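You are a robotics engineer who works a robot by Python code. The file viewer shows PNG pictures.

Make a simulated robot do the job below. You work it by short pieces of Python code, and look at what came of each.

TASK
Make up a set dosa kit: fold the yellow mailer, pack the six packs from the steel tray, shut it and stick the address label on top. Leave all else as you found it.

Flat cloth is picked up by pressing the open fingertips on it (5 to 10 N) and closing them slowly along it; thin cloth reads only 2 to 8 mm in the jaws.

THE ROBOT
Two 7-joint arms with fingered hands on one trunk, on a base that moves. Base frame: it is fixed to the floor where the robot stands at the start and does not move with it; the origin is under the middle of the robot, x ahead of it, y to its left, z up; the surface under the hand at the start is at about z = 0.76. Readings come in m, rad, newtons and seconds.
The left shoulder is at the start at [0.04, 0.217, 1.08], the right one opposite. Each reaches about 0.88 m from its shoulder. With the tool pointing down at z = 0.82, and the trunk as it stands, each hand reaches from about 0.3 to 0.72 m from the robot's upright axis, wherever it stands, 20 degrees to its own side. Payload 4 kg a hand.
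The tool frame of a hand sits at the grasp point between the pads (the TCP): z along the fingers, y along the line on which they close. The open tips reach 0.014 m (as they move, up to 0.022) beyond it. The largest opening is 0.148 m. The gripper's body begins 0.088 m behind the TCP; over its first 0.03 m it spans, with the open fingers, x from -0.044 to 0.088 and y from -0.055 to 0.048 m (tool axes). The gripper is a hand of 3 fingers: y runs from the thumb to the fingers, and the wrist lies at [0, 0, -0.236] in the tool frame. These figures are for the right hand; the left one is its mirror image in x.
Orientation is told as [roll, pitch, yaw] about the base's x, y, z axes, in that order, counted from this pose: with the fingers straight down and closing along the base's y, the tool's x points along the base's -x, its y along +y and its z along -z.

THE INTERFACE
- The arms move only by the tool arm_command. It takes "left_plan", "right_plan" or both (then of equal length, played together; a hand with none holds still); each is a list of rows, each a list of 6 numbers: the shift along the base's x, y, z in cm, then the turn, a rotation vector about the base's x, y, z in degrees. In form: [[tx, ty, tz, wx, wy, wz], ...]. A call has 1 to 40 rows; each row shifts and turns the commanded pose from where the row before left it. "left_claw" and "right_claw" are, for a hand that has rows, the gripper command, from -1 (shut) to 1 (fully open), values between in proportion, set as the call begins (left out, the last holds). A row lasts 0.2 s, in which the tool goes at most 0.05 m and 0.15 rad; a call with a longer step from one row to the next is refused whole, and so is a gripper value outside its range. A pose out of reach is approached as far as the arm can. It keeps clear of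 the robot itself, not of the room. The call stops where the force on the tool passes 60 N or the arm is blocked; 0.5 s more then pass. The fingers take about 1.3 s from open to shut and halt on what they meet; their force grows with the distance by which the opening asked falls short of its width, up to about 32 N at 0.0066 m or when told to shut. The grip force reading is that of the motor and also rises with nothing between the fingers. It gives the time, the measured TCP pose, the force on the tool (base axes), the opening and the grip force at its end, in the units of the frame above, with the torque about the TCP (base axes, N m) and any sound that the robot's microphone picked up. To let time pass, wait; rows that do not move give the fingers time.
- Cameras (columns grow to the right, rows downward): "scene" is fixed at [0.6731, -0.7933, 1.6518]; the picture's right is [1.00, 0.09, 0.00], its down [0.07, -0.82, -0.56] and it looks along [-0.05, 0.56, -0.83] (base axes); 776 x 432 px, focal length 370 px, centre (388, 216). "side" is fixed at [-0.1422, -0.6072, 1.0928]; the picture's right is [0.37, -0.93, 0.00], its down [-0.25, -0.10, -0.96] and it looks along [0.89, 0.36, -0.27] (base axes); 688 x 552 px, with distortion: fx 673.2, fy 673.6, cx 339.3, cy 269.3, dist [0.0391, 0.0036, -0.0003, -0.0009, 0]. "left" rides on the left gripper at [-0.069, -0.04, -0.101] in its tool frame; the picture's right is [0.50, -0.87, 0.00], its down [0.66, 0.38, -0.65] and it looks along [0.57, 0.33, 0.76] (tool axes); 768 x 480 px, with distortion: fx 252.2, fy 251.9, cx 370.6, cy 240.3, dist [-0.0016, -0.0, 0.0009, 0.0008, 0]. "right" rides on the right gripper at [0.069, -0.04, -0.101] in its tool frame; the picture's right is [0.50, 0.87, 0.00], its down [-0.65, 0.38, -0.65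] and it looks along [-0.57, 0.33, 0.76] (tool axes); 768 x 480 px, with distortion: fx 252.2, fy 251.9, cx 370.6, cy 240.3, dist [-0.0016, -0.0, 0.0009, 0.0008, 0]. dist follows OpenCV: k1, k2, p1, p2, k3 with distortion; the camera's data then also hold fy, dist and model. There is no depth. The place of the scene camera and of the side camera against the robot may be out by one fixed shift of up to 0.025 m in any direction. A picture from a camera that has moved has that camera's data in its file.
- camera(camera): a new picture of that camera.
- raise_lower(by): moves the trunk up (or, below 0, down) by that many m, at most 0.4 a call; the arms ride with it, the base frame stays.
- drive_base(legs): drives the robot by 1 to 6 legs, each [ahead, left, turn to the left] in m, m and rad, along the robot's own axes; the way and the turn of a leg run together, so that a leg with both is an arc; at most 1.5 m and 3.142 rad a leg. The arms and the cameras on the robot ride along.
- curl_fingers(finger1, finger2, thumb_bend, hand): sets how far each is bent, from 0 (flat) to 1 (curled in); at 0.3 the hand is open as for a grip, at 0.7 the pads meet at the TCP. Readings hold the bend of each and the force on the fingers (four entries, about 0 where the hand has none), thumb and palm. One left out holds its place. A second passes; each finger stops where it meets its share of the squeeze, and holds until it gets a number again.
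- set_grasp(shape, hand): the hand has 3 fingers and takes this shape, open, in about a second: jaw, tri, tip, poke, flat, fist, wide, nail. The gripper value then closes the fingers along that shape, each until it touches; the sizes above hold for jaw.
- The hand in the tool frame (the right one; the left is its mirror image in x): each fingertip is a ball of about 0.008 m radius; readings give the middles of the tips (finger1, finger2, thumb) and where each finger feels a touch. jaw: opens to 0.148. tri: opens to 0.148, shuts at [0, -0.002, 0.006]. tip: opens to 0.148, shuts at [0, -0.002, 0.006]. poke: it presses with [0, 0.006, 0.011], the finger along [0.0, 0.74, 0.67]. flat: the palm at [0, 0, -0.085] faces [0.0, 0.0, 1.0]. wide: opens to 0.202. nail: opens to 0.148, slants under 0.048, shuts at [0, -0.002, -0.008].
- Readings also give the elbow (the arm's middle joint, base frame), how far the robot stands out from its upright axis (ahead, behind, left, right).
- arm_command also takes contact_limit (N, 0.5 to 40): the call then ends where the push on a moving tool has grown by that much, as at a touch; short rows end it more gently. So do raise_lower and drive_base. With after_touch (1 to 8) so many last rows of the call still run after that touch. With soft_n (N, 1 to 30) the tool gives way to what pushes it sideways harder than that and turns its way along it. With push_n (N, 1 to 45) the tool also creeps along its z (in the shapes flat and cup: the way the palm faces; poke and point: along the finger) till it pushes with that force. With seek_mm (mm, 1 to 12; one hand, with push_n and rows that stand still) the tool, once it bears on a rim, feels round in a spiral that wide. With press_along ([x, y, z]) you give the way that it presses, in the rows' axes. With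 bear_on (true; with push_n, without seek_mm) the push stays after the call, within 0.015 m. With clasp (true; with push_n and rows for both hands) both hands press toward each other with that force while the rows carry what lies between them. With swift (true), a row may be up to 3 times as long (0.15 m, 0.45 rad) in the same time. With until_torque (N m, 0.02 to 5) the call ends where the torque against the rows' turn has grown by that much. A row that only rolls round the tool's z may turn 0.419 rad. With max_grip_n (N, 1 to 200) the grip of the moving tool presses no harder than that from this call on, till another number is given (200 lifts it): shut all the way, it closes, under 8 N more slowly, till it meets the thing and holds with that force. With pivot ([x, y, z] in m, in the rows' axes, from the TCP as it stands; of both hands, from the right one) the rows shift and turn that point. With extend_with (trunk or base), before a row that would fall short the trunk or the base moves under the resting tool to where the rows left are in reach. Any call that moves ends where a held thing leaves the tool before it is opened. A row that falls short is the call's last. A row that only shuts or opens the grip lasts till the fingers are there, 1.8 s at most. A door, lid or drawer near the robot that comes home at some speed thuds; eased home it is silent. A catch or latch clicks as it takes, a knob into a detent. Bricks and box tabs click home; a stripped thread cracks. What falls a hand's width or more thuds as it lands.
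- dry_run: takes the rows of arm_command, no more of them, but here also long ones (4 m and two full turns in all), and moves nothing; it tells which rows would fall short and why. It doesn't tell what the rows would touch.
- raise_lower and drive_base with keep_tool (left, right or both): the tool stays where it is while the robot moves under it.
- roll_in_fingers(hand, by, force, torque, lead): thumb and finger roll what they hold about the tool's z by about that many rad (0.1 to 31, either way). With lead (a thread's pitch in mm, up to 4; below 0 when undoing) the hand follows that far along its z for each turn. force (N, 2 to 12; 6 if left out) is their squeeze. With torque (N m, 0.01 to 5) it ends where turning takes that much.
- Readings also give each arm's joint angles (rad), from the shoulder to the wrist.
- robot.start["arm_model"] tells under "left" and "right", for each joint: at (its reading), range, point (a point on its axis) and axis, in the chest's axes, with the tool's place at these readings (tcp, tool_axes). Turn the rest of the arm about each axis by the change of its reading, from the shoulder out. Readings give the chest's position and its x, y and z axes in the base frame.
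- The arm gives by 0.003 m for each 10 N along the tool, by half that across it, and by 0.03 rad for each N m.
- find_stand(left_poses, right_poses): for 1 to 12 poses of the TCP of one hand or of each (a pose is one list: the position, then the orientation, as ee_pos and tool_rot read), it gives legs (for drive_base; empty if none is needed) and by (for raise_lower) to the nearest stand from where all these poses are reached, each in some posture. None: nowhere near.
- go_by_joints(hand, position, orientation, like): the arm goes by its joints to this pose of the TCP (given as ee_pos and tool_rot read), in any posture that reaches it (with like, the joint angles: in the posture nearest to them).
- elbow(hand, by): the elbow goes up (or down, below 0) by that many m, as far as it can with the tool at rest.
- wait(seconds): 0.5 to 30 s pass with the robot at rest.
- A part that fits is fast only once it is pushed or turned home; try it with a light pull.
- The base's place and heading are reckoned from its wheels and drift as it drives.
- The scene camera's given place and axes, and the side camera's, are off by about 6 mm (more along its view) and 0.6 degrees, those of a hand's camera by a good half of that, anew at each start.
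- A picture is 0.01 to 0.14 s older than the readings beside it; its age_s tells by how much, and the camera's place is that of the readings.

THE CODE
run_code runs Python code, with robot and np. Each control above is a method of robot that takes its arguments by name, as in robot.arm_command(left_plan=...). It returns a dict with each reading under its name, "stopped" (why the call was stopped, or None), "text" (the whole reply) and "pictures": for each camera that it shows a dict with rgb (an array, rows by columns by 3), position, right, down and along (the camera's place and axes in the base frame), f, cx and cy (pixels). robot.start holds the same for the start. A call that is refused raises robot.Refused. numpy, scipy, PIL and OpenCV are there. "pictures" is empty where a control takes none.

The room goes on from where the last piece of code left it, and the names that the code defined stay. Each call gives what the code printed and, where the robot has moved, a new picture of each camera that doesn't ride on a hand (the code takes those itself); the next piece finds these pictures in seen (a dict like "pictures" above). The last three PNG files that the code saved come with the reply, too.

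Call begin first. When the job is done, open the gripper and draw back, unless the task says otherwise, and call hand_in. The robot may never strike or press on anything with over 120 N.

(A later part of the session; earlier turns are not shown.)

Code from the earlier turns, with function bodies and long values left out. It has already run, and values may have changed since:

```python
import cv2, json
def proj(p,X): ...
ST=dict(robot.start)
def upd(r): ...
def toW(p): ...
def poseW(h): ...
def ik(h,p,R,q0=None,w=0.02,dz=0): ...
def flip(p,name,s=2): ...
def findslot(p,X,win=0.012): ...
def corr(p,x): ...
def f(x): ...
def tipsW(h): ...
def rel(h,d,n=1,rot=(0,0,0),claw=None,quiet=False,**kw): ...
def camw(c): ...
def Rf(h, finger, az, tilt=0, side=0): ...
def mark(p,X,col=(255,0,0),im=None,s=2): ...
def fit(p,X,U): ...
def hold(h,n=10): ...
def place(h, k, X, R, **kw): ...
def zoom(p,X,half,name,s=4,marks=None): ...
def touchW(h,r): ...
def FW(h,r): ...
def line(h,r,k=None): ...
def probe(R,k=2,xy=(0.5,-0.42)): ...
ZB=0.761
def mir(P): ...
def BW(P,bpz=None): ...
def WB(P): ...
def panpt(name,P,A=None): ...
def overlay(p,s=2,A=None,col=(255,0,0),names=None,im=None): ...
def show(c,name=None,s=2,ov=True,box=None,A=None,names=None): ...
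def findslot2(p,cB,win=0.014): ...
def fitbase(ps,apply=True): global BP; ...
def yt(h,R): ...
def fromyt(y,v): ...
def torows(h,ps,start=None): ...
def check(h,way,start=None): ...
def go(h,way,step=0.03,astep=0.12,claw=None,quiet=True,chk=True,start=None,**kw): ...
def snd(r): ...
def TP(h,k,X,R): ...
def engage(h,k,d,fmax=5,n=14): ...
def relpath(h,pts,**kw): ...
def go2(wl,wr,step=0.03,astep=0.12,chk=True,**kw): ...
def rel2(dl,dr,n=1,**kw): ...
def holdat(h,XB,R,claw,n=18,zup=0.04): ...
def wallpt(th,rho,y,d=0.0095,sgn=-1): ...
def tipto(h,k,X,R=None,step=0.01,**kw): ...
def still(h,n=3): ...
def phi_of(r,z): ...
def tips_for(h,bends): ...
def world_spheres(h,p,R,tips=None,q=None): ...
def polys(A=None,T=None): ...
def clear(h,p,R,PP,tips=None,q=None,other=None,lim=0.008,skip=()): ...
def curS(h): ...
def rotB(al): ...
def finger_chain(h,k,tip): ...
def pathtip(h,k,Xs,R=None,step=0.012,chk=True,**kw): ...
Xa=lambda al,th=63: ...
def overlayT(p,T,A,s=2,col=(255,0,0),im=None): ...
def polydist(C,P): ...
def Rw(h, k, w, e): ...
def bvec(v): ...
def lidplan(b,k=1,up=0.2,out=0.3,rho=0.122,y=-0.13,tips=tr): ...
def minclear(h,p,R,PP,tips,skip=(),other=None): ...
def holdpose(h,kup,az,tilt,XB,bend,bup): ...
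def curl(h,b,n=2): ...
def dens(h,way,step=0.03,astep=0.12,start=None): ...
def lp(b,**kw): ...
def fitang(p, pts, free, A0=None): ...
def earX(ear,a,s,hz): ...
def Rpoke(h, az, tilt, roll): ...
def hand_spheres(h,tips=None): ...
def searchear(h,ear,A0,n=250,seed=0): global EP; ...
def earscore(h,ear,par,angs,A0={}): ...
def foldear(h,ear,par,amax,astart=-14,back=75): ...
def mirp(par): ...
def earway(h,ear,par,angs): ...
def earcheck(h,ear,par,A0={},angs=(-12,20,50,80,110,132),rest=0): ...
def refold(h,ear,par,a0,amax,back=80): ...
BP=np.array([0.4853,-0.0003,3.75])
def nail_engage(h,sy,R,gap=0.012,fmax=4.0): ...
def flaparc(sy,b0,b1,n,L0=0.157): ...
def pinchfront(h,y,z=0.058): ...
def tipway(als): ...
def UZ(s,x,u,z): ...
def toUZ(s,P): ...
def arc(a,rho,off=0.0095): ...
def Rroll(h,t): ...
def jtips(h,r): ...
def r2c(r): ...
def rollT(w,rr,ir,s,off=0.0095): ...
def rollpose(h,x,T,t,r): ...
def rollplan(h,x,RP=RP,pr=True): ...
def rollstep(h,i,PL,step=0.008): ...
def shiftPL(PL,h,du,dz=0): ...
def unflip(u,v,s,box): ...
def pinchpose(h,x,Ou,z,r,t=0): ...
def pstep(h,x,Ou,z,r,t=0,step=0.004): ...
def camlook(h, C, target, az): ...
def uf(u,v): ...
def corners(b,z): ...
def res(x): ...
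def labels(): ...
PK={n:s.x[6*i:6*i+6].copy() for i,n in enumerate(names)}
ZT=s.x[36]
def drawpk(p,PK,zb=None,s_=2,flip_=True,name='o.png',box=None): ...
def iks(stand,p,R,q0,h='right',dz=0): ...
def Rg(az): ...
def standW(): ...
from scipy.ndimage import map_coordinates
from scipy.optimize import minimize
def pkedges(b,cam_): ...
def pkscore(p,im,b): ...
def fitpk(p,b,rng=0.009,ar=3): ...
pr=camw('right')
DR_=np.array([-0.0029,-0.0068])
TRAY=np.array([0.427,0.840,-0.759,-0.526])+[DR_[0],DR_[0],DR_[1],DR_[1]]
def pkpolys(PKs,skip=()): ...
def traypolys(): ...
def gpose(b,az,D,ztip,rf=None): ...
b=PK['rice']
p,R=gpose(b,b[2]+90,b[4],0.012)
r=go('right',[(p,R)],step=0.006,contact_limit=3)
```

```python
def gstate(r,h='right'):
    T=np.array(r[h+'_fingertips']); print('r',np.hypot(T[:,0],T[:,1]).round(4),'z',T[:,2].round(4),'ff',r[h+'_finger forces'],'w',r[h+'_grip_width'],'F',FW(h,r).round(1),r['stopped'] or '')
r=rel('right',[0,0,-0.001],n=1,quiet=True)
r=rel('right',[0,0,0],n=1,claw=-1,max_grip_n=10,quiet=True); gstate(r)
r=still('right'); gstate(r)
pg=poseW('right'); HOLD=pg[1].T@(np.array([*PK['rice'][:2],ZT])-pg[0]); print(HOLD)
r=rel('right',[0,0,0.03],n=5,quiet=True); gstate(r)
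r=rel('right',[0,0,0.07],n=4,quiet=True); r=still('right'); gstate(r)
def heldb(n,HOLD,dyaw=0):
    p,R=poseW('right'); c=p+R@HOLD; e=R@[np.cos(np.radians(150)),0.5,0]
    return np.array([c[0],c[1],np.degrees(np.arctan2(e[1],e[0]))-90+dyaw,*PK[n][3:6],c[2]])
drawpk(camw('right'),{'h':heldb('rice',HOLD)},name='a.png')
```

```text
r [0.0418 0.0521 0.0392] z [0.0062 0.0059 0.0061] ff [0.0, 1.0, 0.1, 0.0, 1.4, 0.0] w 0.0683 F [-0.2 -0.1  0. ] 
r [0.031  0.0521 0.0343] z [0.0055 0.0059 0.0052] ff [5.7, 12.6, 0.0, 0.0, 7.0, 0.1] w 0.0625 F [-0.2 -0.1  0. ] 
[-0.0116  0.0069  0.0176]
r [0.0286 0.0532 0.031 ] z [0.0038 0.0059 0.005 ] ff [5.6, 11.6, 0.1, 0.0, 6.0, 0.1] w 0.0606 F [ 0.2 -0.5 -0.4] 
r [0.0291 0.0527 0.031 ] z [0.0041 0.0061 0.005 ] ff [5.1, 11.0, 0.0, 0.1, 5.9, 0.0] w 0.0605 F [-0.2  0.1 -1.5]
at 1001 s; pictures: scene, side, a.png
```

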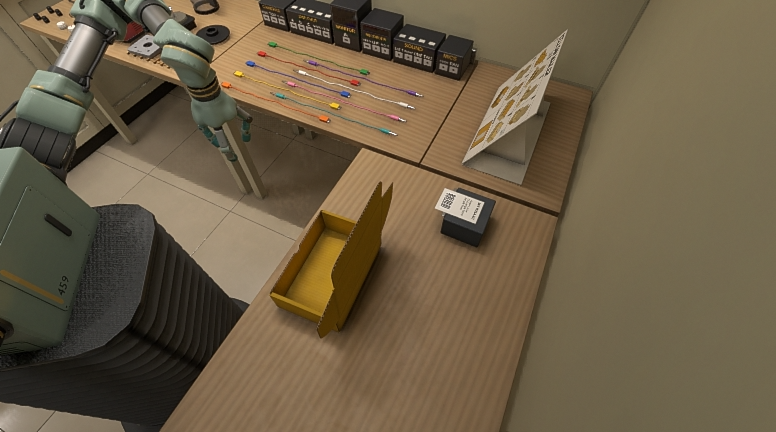

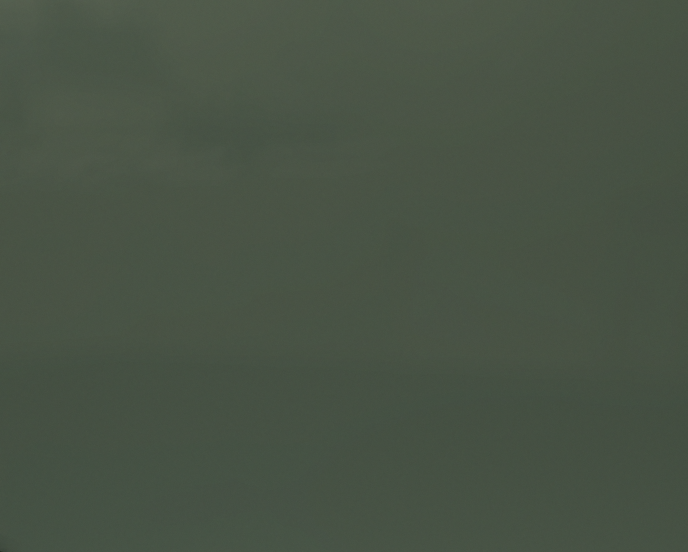

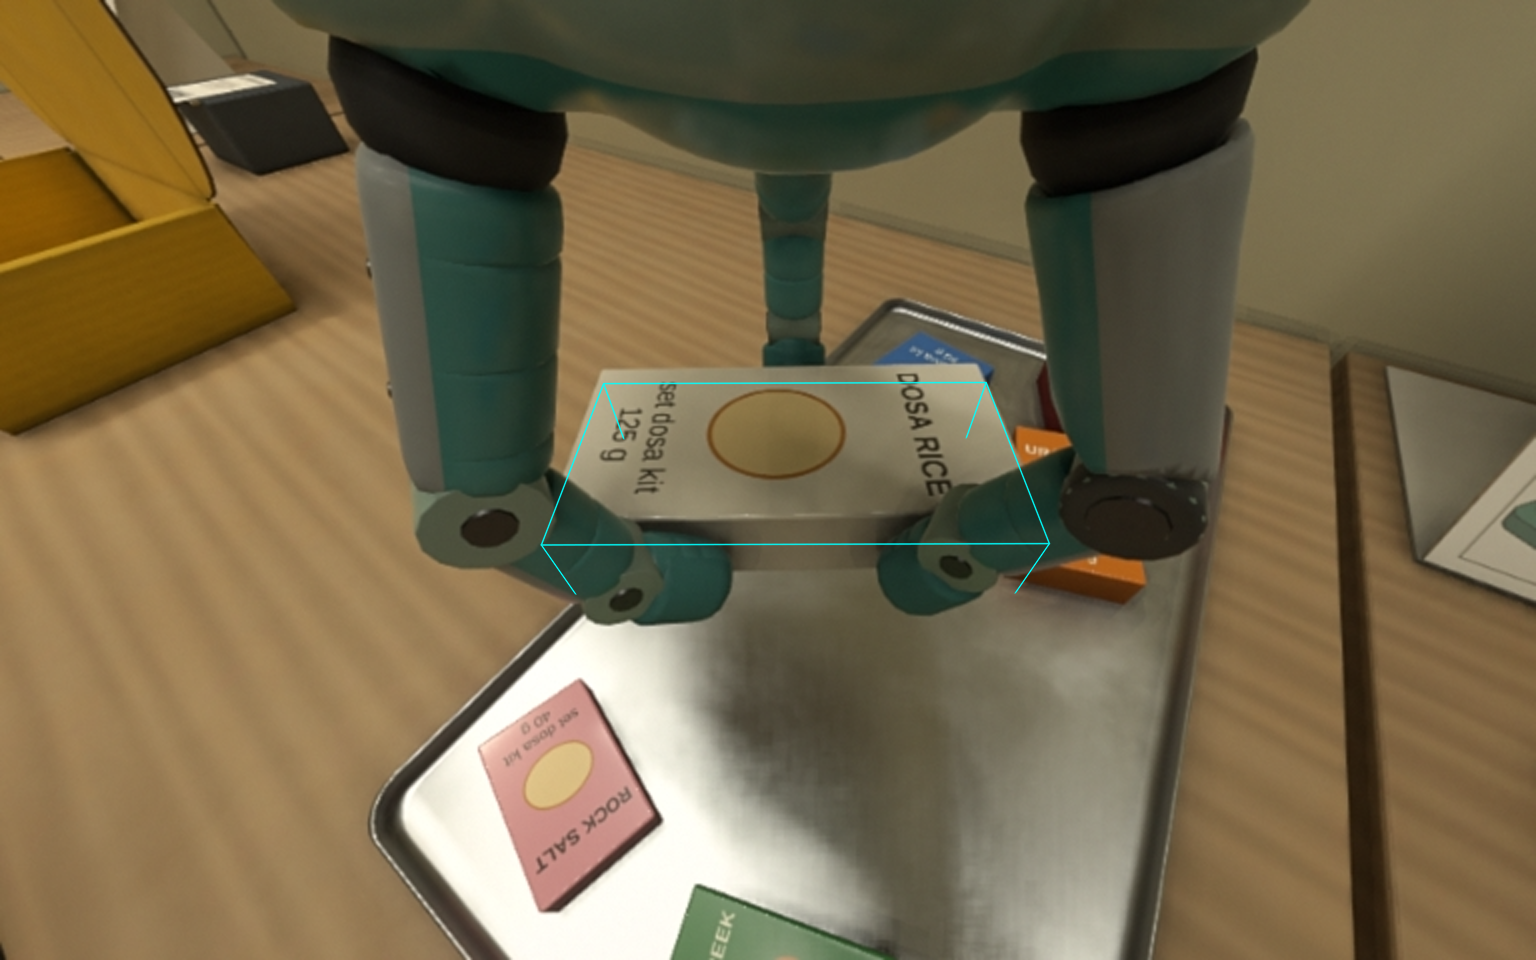

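```python
E2=np.array([np.cos(np.radians(150)),0.5,0])
def holdfrom(n,D,zb,lat=0.0):
    T=np.array(ST['right_fingertips']); r2=T[1]@E2; rf=-(T[0]+T[2])@E2/2
    return E2*(r2-rf)/2+np.cross([0,0,1.],E2)*lat+[0,0,zb]
HOLD=holdfrom('rice',0.0568,0.0172); print(HOLD)
BPtrue=BP.copy(); BP=BP+[0.002,-0.007,-0.4]
Rb=Rg(90+BP[2])
way=[(np.array([0.50,-0.45,0.90]),Rg(70)),(BW([-0.005,-0.24,0.14]),Rb)]
for p,R in way+[(BW([0.008,0.029,0.13]),Rb),(BW([0.008,0.029,0.02]),Rb)]:
    q,e1,_=ik('right',p,R); print(round(e1,3),clear('right',p,R,polys(),q=q,lim=0.025))
r=go('right',way,step=0.025); r=still('right',2); gstate(r); print(toW(ST['right_elbow']))
pr=show('right','r.png'); show('scene','s.png',s=3,box=(100,50,550,432),ov=False)
```

```text
[-0.0156  0.009   0.0172]
0.0 
0.0 
0.0 f2mid/L 24
0.0 f1tip/base 5, f2tip/base 6, f1tip/table 7, f0tip/base 7, f2tip/table 8, f0tip/table 9, f1dist/base 9
r [0.0284 0.0524 0.031 ] z [0.0043 0.0055 0.0043] ff [5.2, 11.1, 0.0, 0.0, 5.8, 0.0] w 0.0602 F [-0.1  0.  -1.3] 
[ 0.5838 -0.5127  1.1787]
at 1006 s; pictures: scene, side, r.png, s.png
```

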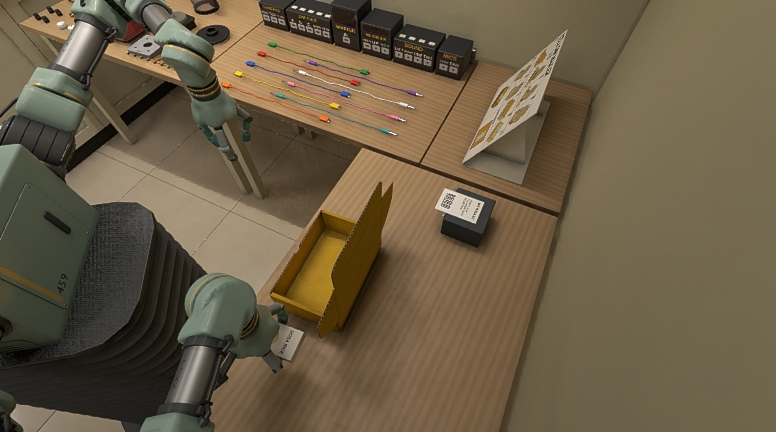

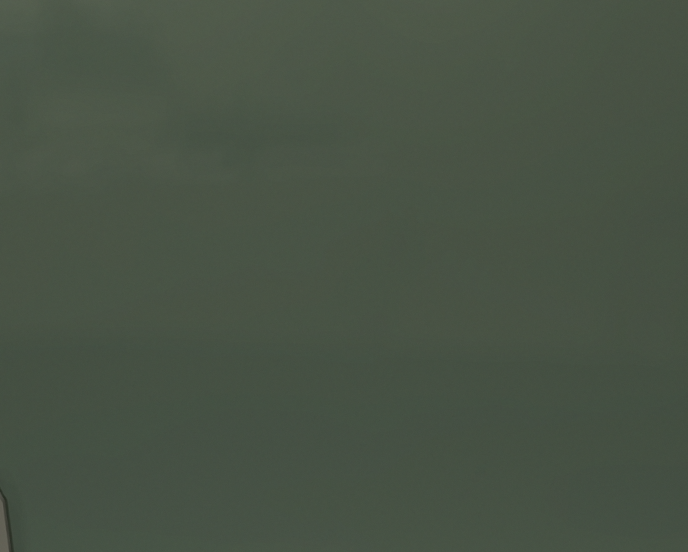

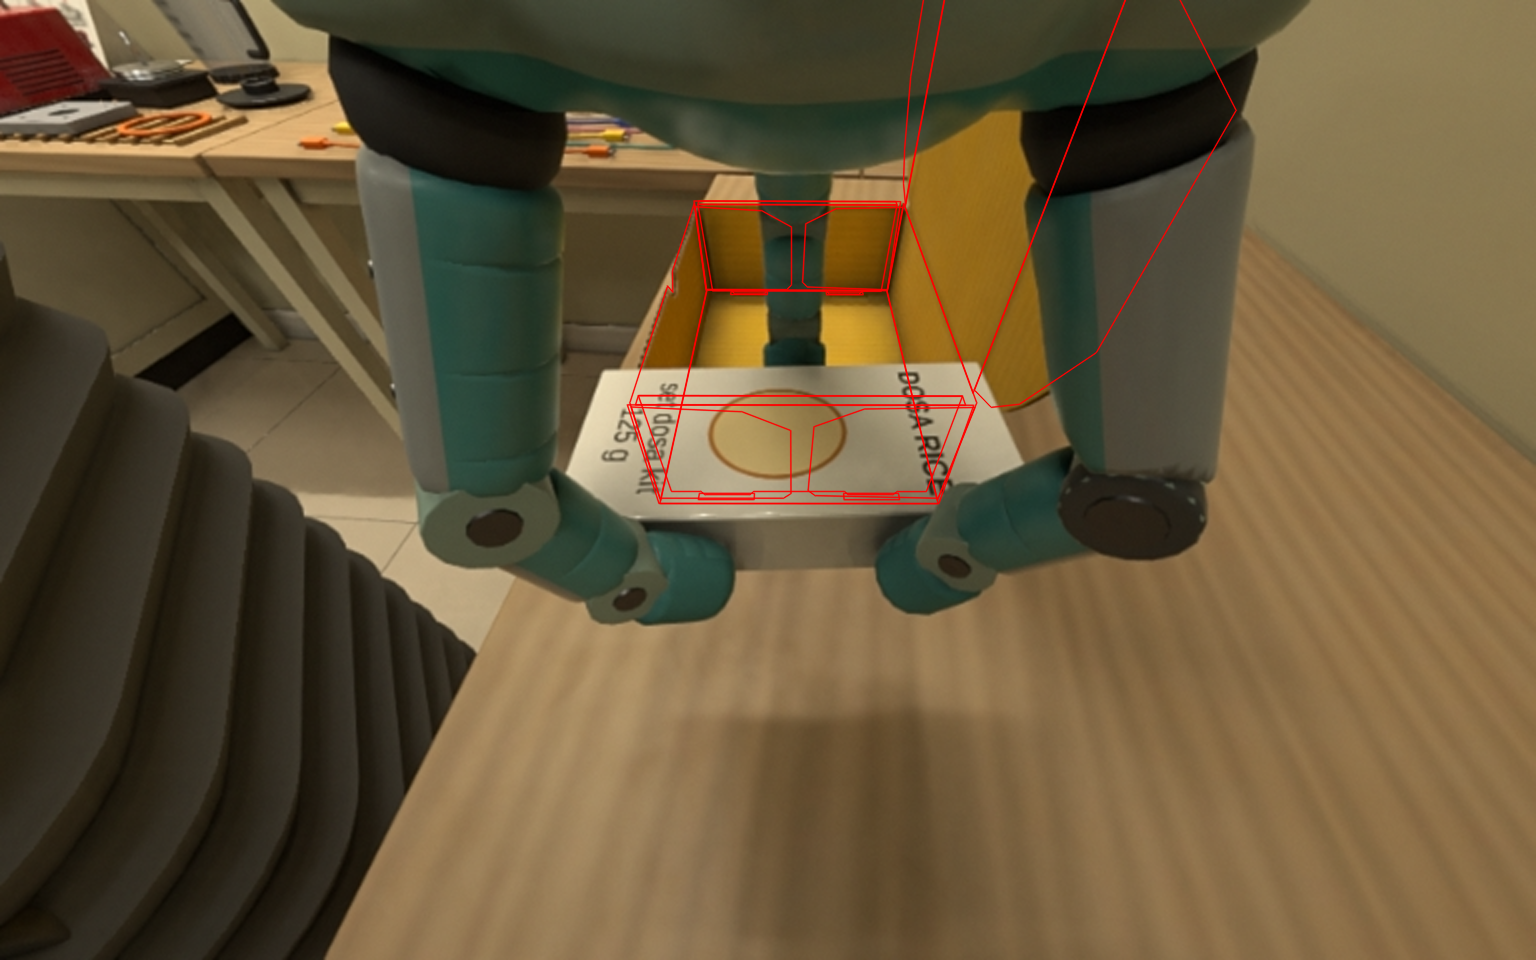

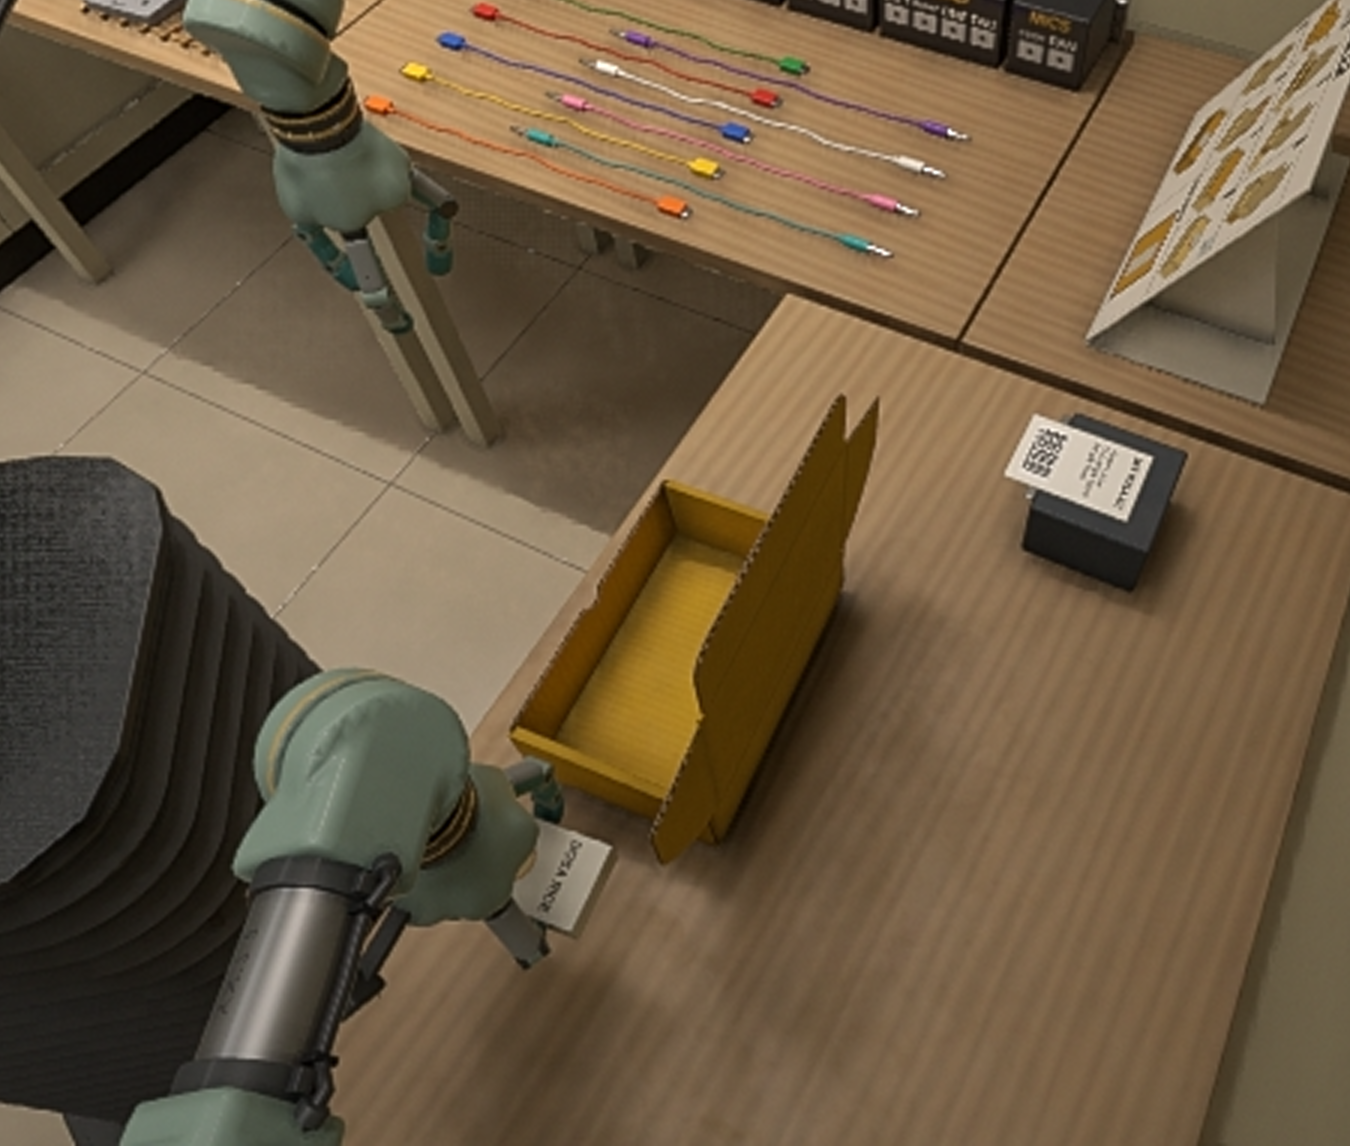

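```python
INB={}
def place(n,xB,yB,zbot,ropen,dyaw=0,R=None):
    R=Rg(90+BP[2]+dyaw) if R is None else R; c=BW([xB,yB,0]); c[2]=zbot; p=c-R@HOLD
    hi=p.copy(); hi[2]=ZB+0.135
    go('right',[(hi-bvec([0.008,0,0]),R),(hi-[0,0,0.02],R)],step=0.025)
    r=go('right',[(p+[0,0,0.008],R)],step=0.015); gstate(r)
    r=rel('right',[0,0,-0.014],n=10,contact_limit=1.5,quiet=True); gstate(r); print('dz',(poseW('right')[0]-p).round(4))
    b=heldb(n,HOLD); b[6]=zbot
    r=rel('right',[0,0,0],n=3,claw=r2c(ropen),quiet=True); snd(r); gstate(r)
    p=poseW('right')[0]; hi=p.copy(); hi[2]=ZB+0.125
    r=go('right',[(p+[0,0,0.03],R)],step=0.01); gstate(r)
    r=go('right',[(hi-bvec([0.008,0,0]),R)],step=0.025); still('right',2)
    pr=camw('right'); INB[n]=fitpk(pr,b,rng=0.006); print(WB([*INB[n][:2],ZB]).round(4),(INB[n][2]-BP[2]).round(1)); drawpk(pr,INB,name='a.png'); return pr
pr=place('rice',0.008,0.048,0.7628,0.058)
del PK['rice']
show(pr,'r.png'); show('scene','s.png',s=3,box=(100,50,550,432),ov=False)
```

```text
r [0.0278 0.0525 0.0317] z [0.0026 0.0062 0.0045] ff [5.5, 13.0, 0.0, 0.0, 7.4, 0.1] w 0.0603 F [ 1.  -0.3 -0.9] 
r [0.0271 0.0525 0.0302] z [0.0039 0.0062 0.0044] ff [5.5, 12.2, 0.1, 0.0, 7.1, 0.1] w 0.0605 F [-0.7 -0.7  0.9] stopped in row 10 (right hand): the force on the tool changed by as much as was asked; the commanded pose now lies on the row's line, as far along as the tool got
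dz [ 0.0021  0.0008 -0.0017]
r [0.0571 0.0589 0.0581] z [0.0058 0.0061 0.0063] ff [0.1, 0.1, 0.1, 0.0, 0.0, 0.0] w 0.1013 F [-0.2 -0.2 -0.1] 
r [0.0571 0.0589 0.0581] z [0.0058 0.0061 0.0063] ff [0.0, 0.0, 0.1, 0.1, 0.0, 0.0] w 0.1012 F [-0.3  0.1 -0.3] 
shift mm/deg [ 0.3 -0.   1.8] score 675
[0.0103 0.0486 0.    ] 2.2
at 1019 s; pictures: scene, side, a.png, r.png, s.png
```

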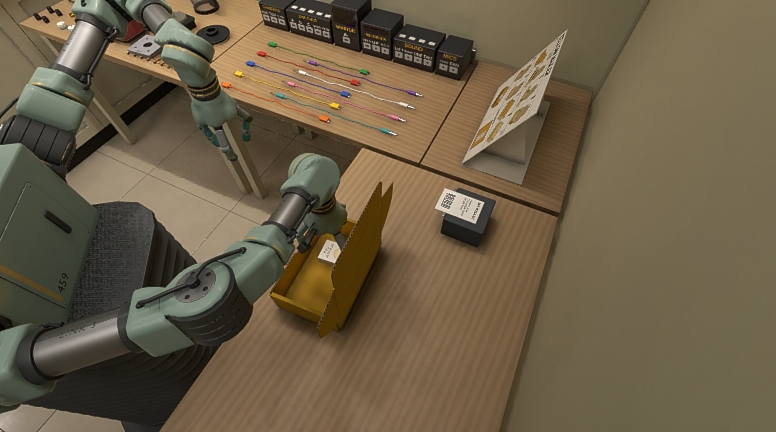

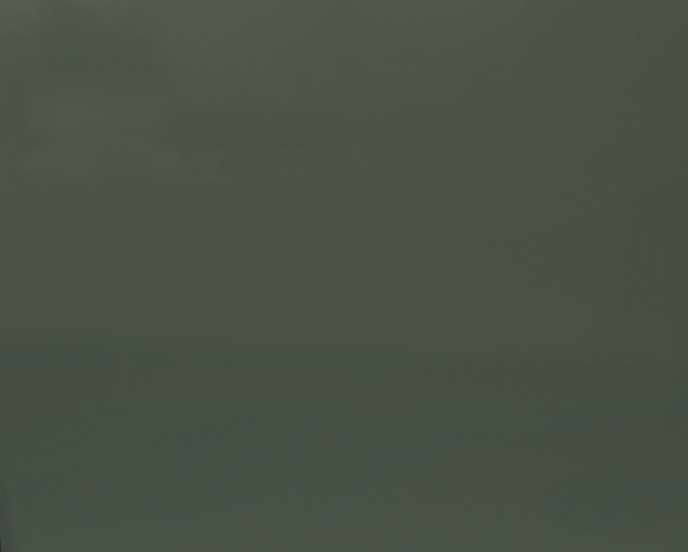

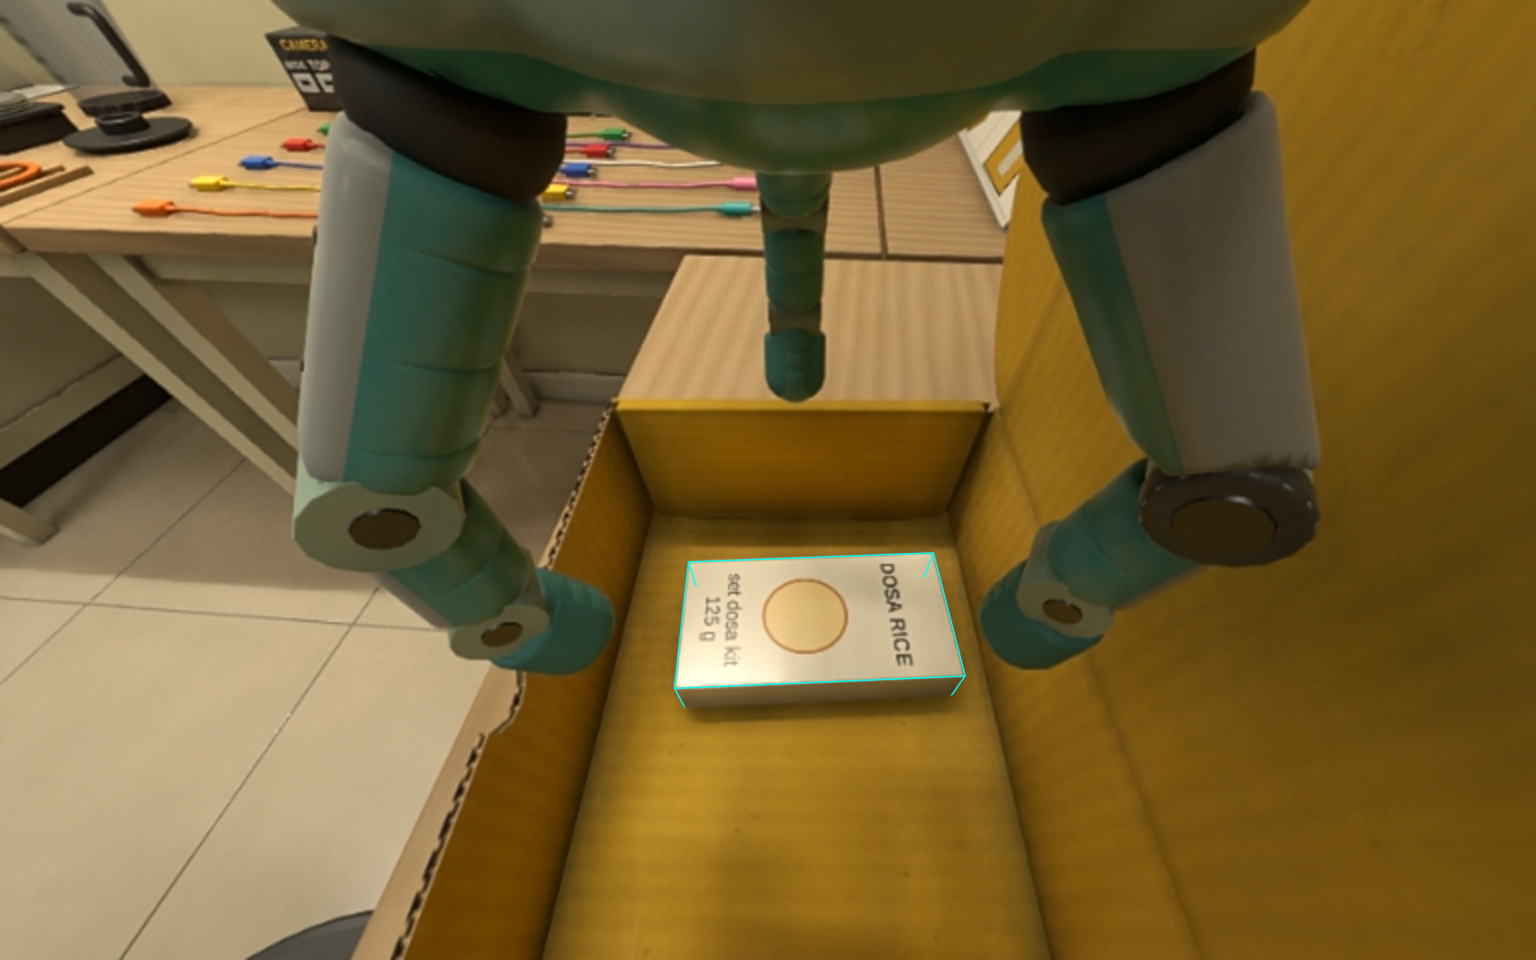

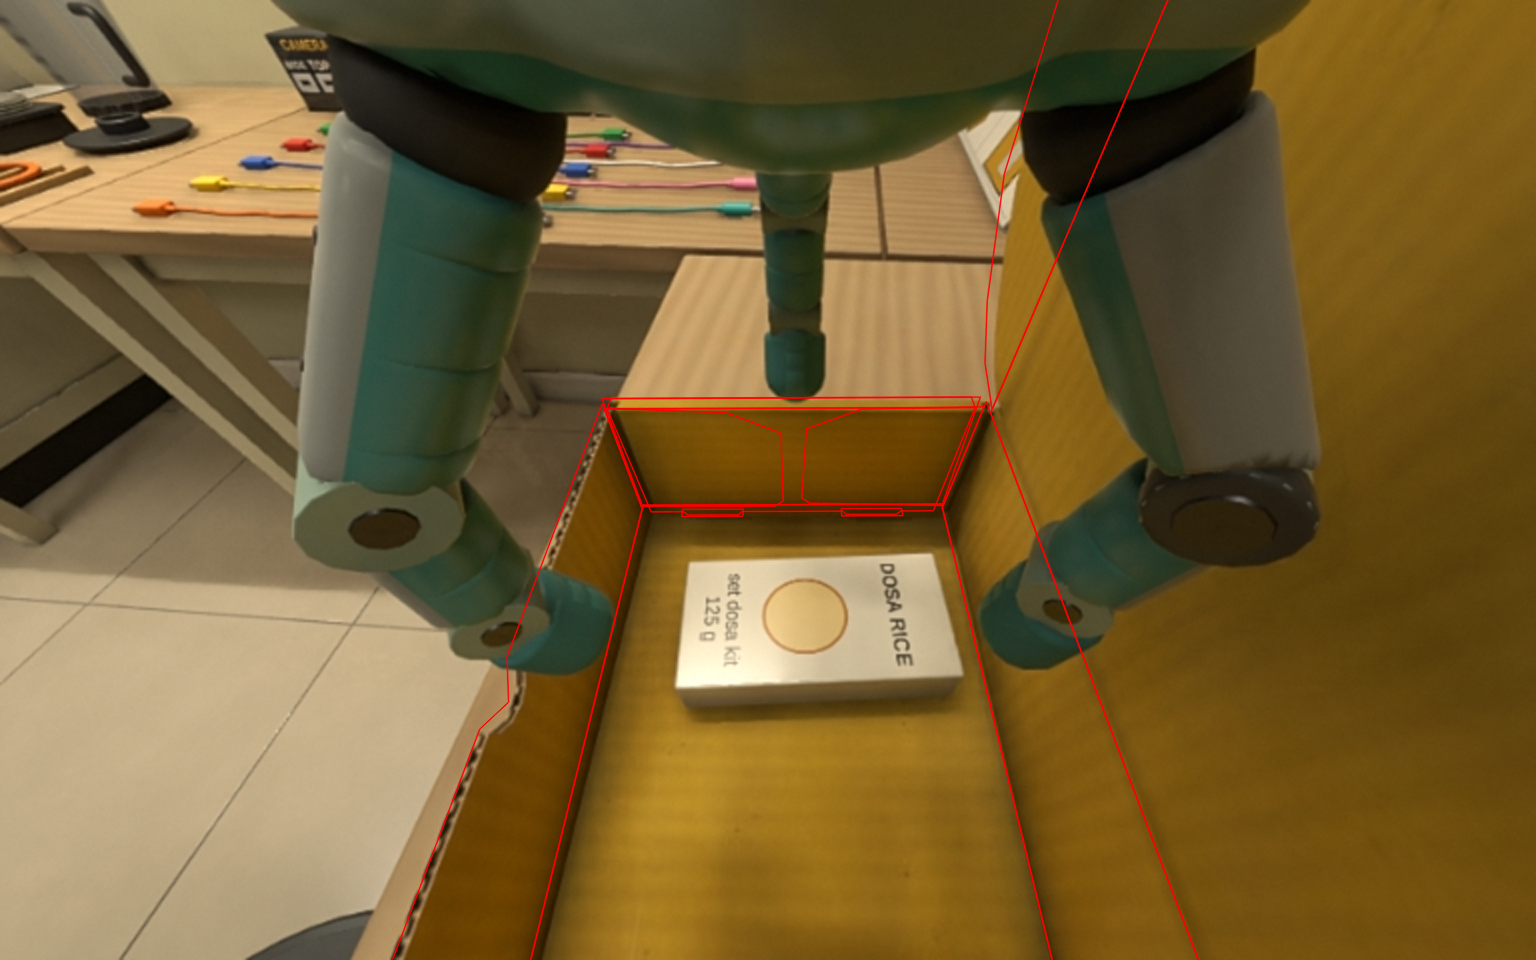

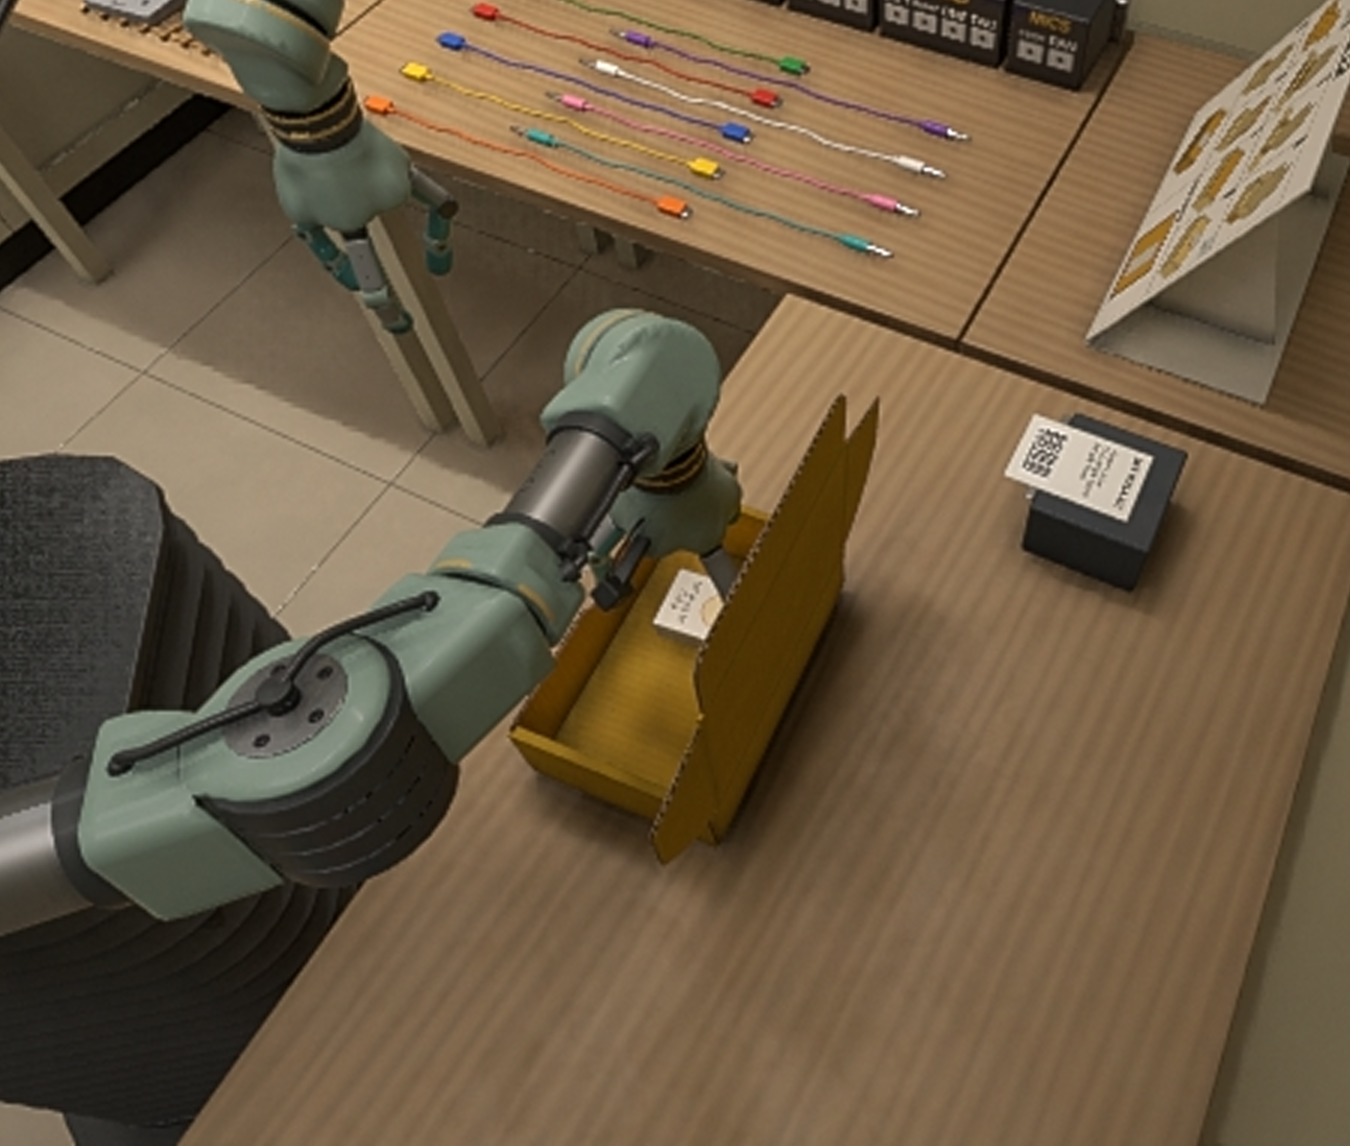

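```python
BP=BP+[0.003,-0.003,0]
def gpose2(b,az,D,ztip,ropen,g2,lat=0):
    e=np.array([np.cos(np.radians(az)),np.sin(np.radians(az)),0]); z0=ZT if len(b)<7 else b[6]
    return np.array([b[0],b[1],z0+ztip+0.006])+e*(D/2+0.008+g2-ropen)+lat*np.cross([0,0,1.],e),Rg(az)
def hover(n,daz,z=0.845,claw=0.6,frombox=True,back=0.0):
    b=PK[n]; R=Rg(b[2]+daz); e=R@E2
    way=[(BW([-0.01,-0.24,0.14]),Rg(90+BP[2]))] if frombox else []
    if frombox: go('right',way,step=0.04)
    go('right',[(np.array([*b[:2],0.90])+e*back,R),(np.array([*b[:2],z])+e*back,R)],step=0.04,claw=claw); still('right',2)
    pr=camw('right'); PK[n]=fitpk(pr,PK[n],rng=0.006); drawpk(pr,PK,name='a.png'); return pr
pr=hover('poha',90)
b=PK['poha']; p,R=gpose2(b,b[2]+90,b[4],0.012,0.056,0.005)
print(clear('right',p,R,{**pkpolys(PK),**traypolys()},tips=jtips('right',0.056),skip=()))
print(clear('right',p,R,{**pkpolys(PK,skip=('poha',)),**traypolys()},tips=jtips('right',0.056),skip=()))
```

```text
shift mm/deg [-0.4  0.3  0.2] score 535
f1tip/poha_1 4, f1dist/poha_1 4, f1dist/poha_top 5, f2dist/poha_3 5, f0dist/poha_3 5, f2tip/poha_3 5, f0tip/poha_3 5
f0tip/table 6, f1tip/table 6, f2tip/table 6, f1tip/slope1 7
at 1025 s; pictures: scene, side, a.png
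```

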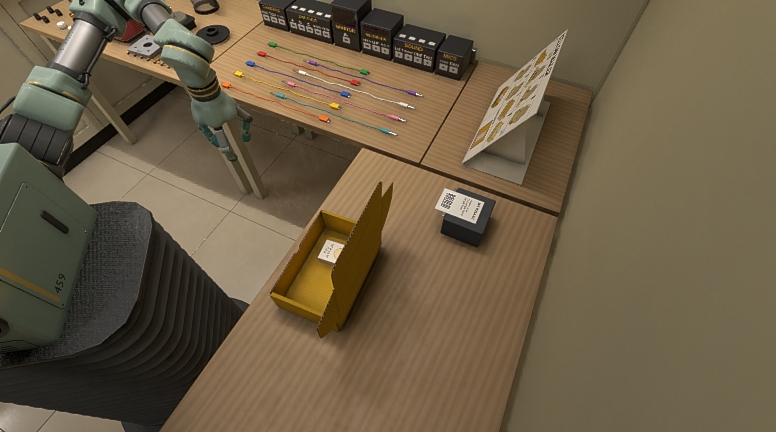

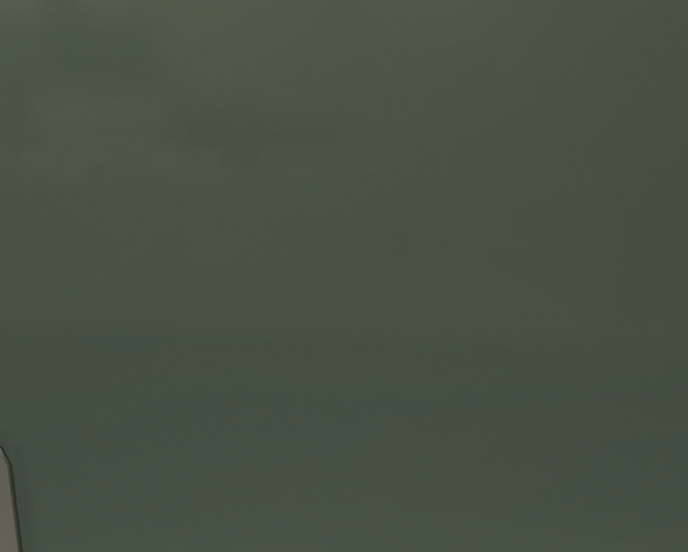

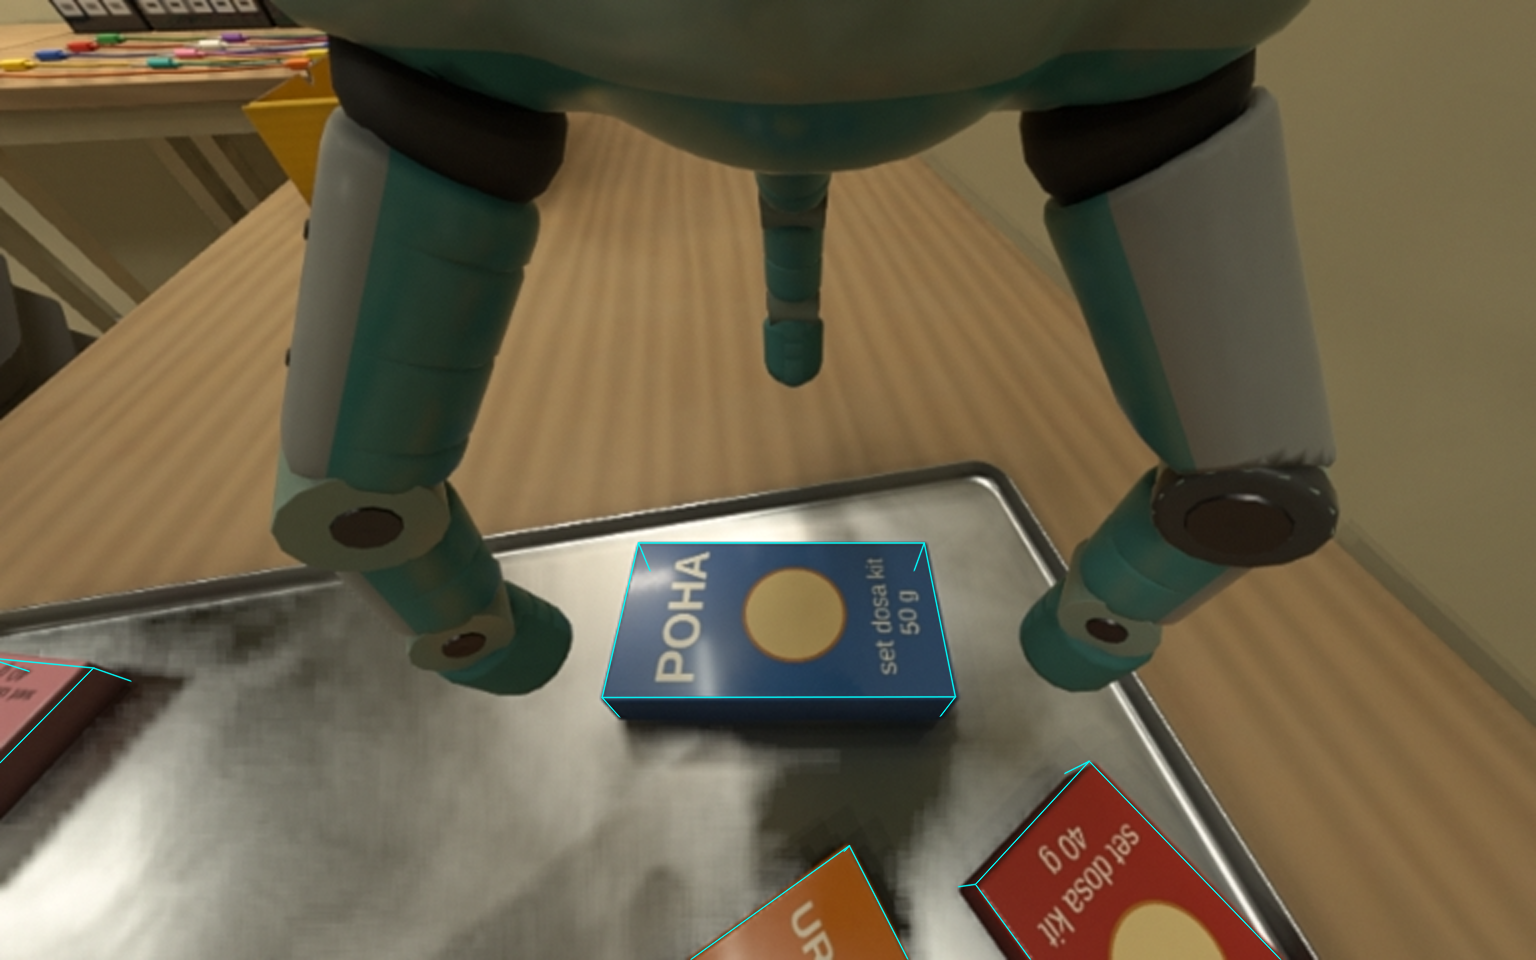

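```python
def pick(n,p,R,ropen,D,grip=8,dyaw=0):
    global HOLD
    go('right',[(p+[0,0,0.03],R)],claw=r2c(ropen)); still('right',1)
    e=p-poseW('right')[0]+[0,0,0.03]; print('err',e.round(4))
    r=go('right',[(p+[e[0],e[1],0],R)],step=0.006,contact_limit=2); line('right',r)
    if r['stopped']: return False
    dz=p[2]-poseW('right')[0][2]
    if dz<-0.001: r=rel('right',[0,0,dz],n=1,quiet=True,contact_limit=2)
    r=rel('right',[0,0,0],n=1,claw=-1,max_grip_n=grip,quiet=True); gstate(r)
    r=still('right'); gstate(r)
    zb=poseW('right')[0][2]-ZT
    r=rel('right',[0,0,0.024],n=5,quiet=True); gstate(r)
    if r['stopped']: return False
    r=rel('right',[0,0,0.04],n=3,quiet=True); r=still('right'); gstate(r)
    HOLD=holdfrom(n,D,zb); hb=heldb(n,HOLD,dyaw); pr=camw('right'); h2=fitpk(pr,hb,rng=0.003); drawpk(pr,{'h':h2},name='a.png'); print(HOLD)
    return True
pick('poha',p,R,0.056,b[4])
```

```text
err [ 0.0017 -0.0011 -0.0009]
tip [[0.6697, -0.6284, 0.776], [0.7351, -0.5567, 0.7749], [0.7652, -0.649, 0.7759]] F [-0.5 -0.3 -0.1] ff [0.1, 0.0, 0.1, 0.1] touch None  []
r [0.0408 0.0472 0.0431] z [0.005  0.0052 0.0053] ff [3.2, 7.0, 0.0, 0.1, 3.9, 0.0] w 0.0729 F [-0.1  0.1  0.1] 
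r [0.0381 0.0485 0.0401] z [0.0056 0.0067 0.0049] ff [5.3, 9.6, 0.1, 0.0, 4.3, 0.0] w 0.0686 F [-0.1  0.  -0. ] 
r [0.0381 0.049  0.0387] z [0.0055 0.0065 0.0048] ff [5.9, 9.9, 0.0, 0.0, 4.0, 0.1] w 0.0686 F [0.7 0.7 0. ] 
r [0.0381 0.049  0.0387] z [0.0055 0.0065 0.0048] ff [6.7, 9.7, 0.0, 0.0, 3.1, 0.0] w 0.0681 F [ 0.1 -0.1 -0.6] 
shift mm/deg [0.1 1.5 1.7] score 424
[-0.0128  0.0074  0.018 ]
at 1035 s; pictures: scene, side, a.png
```

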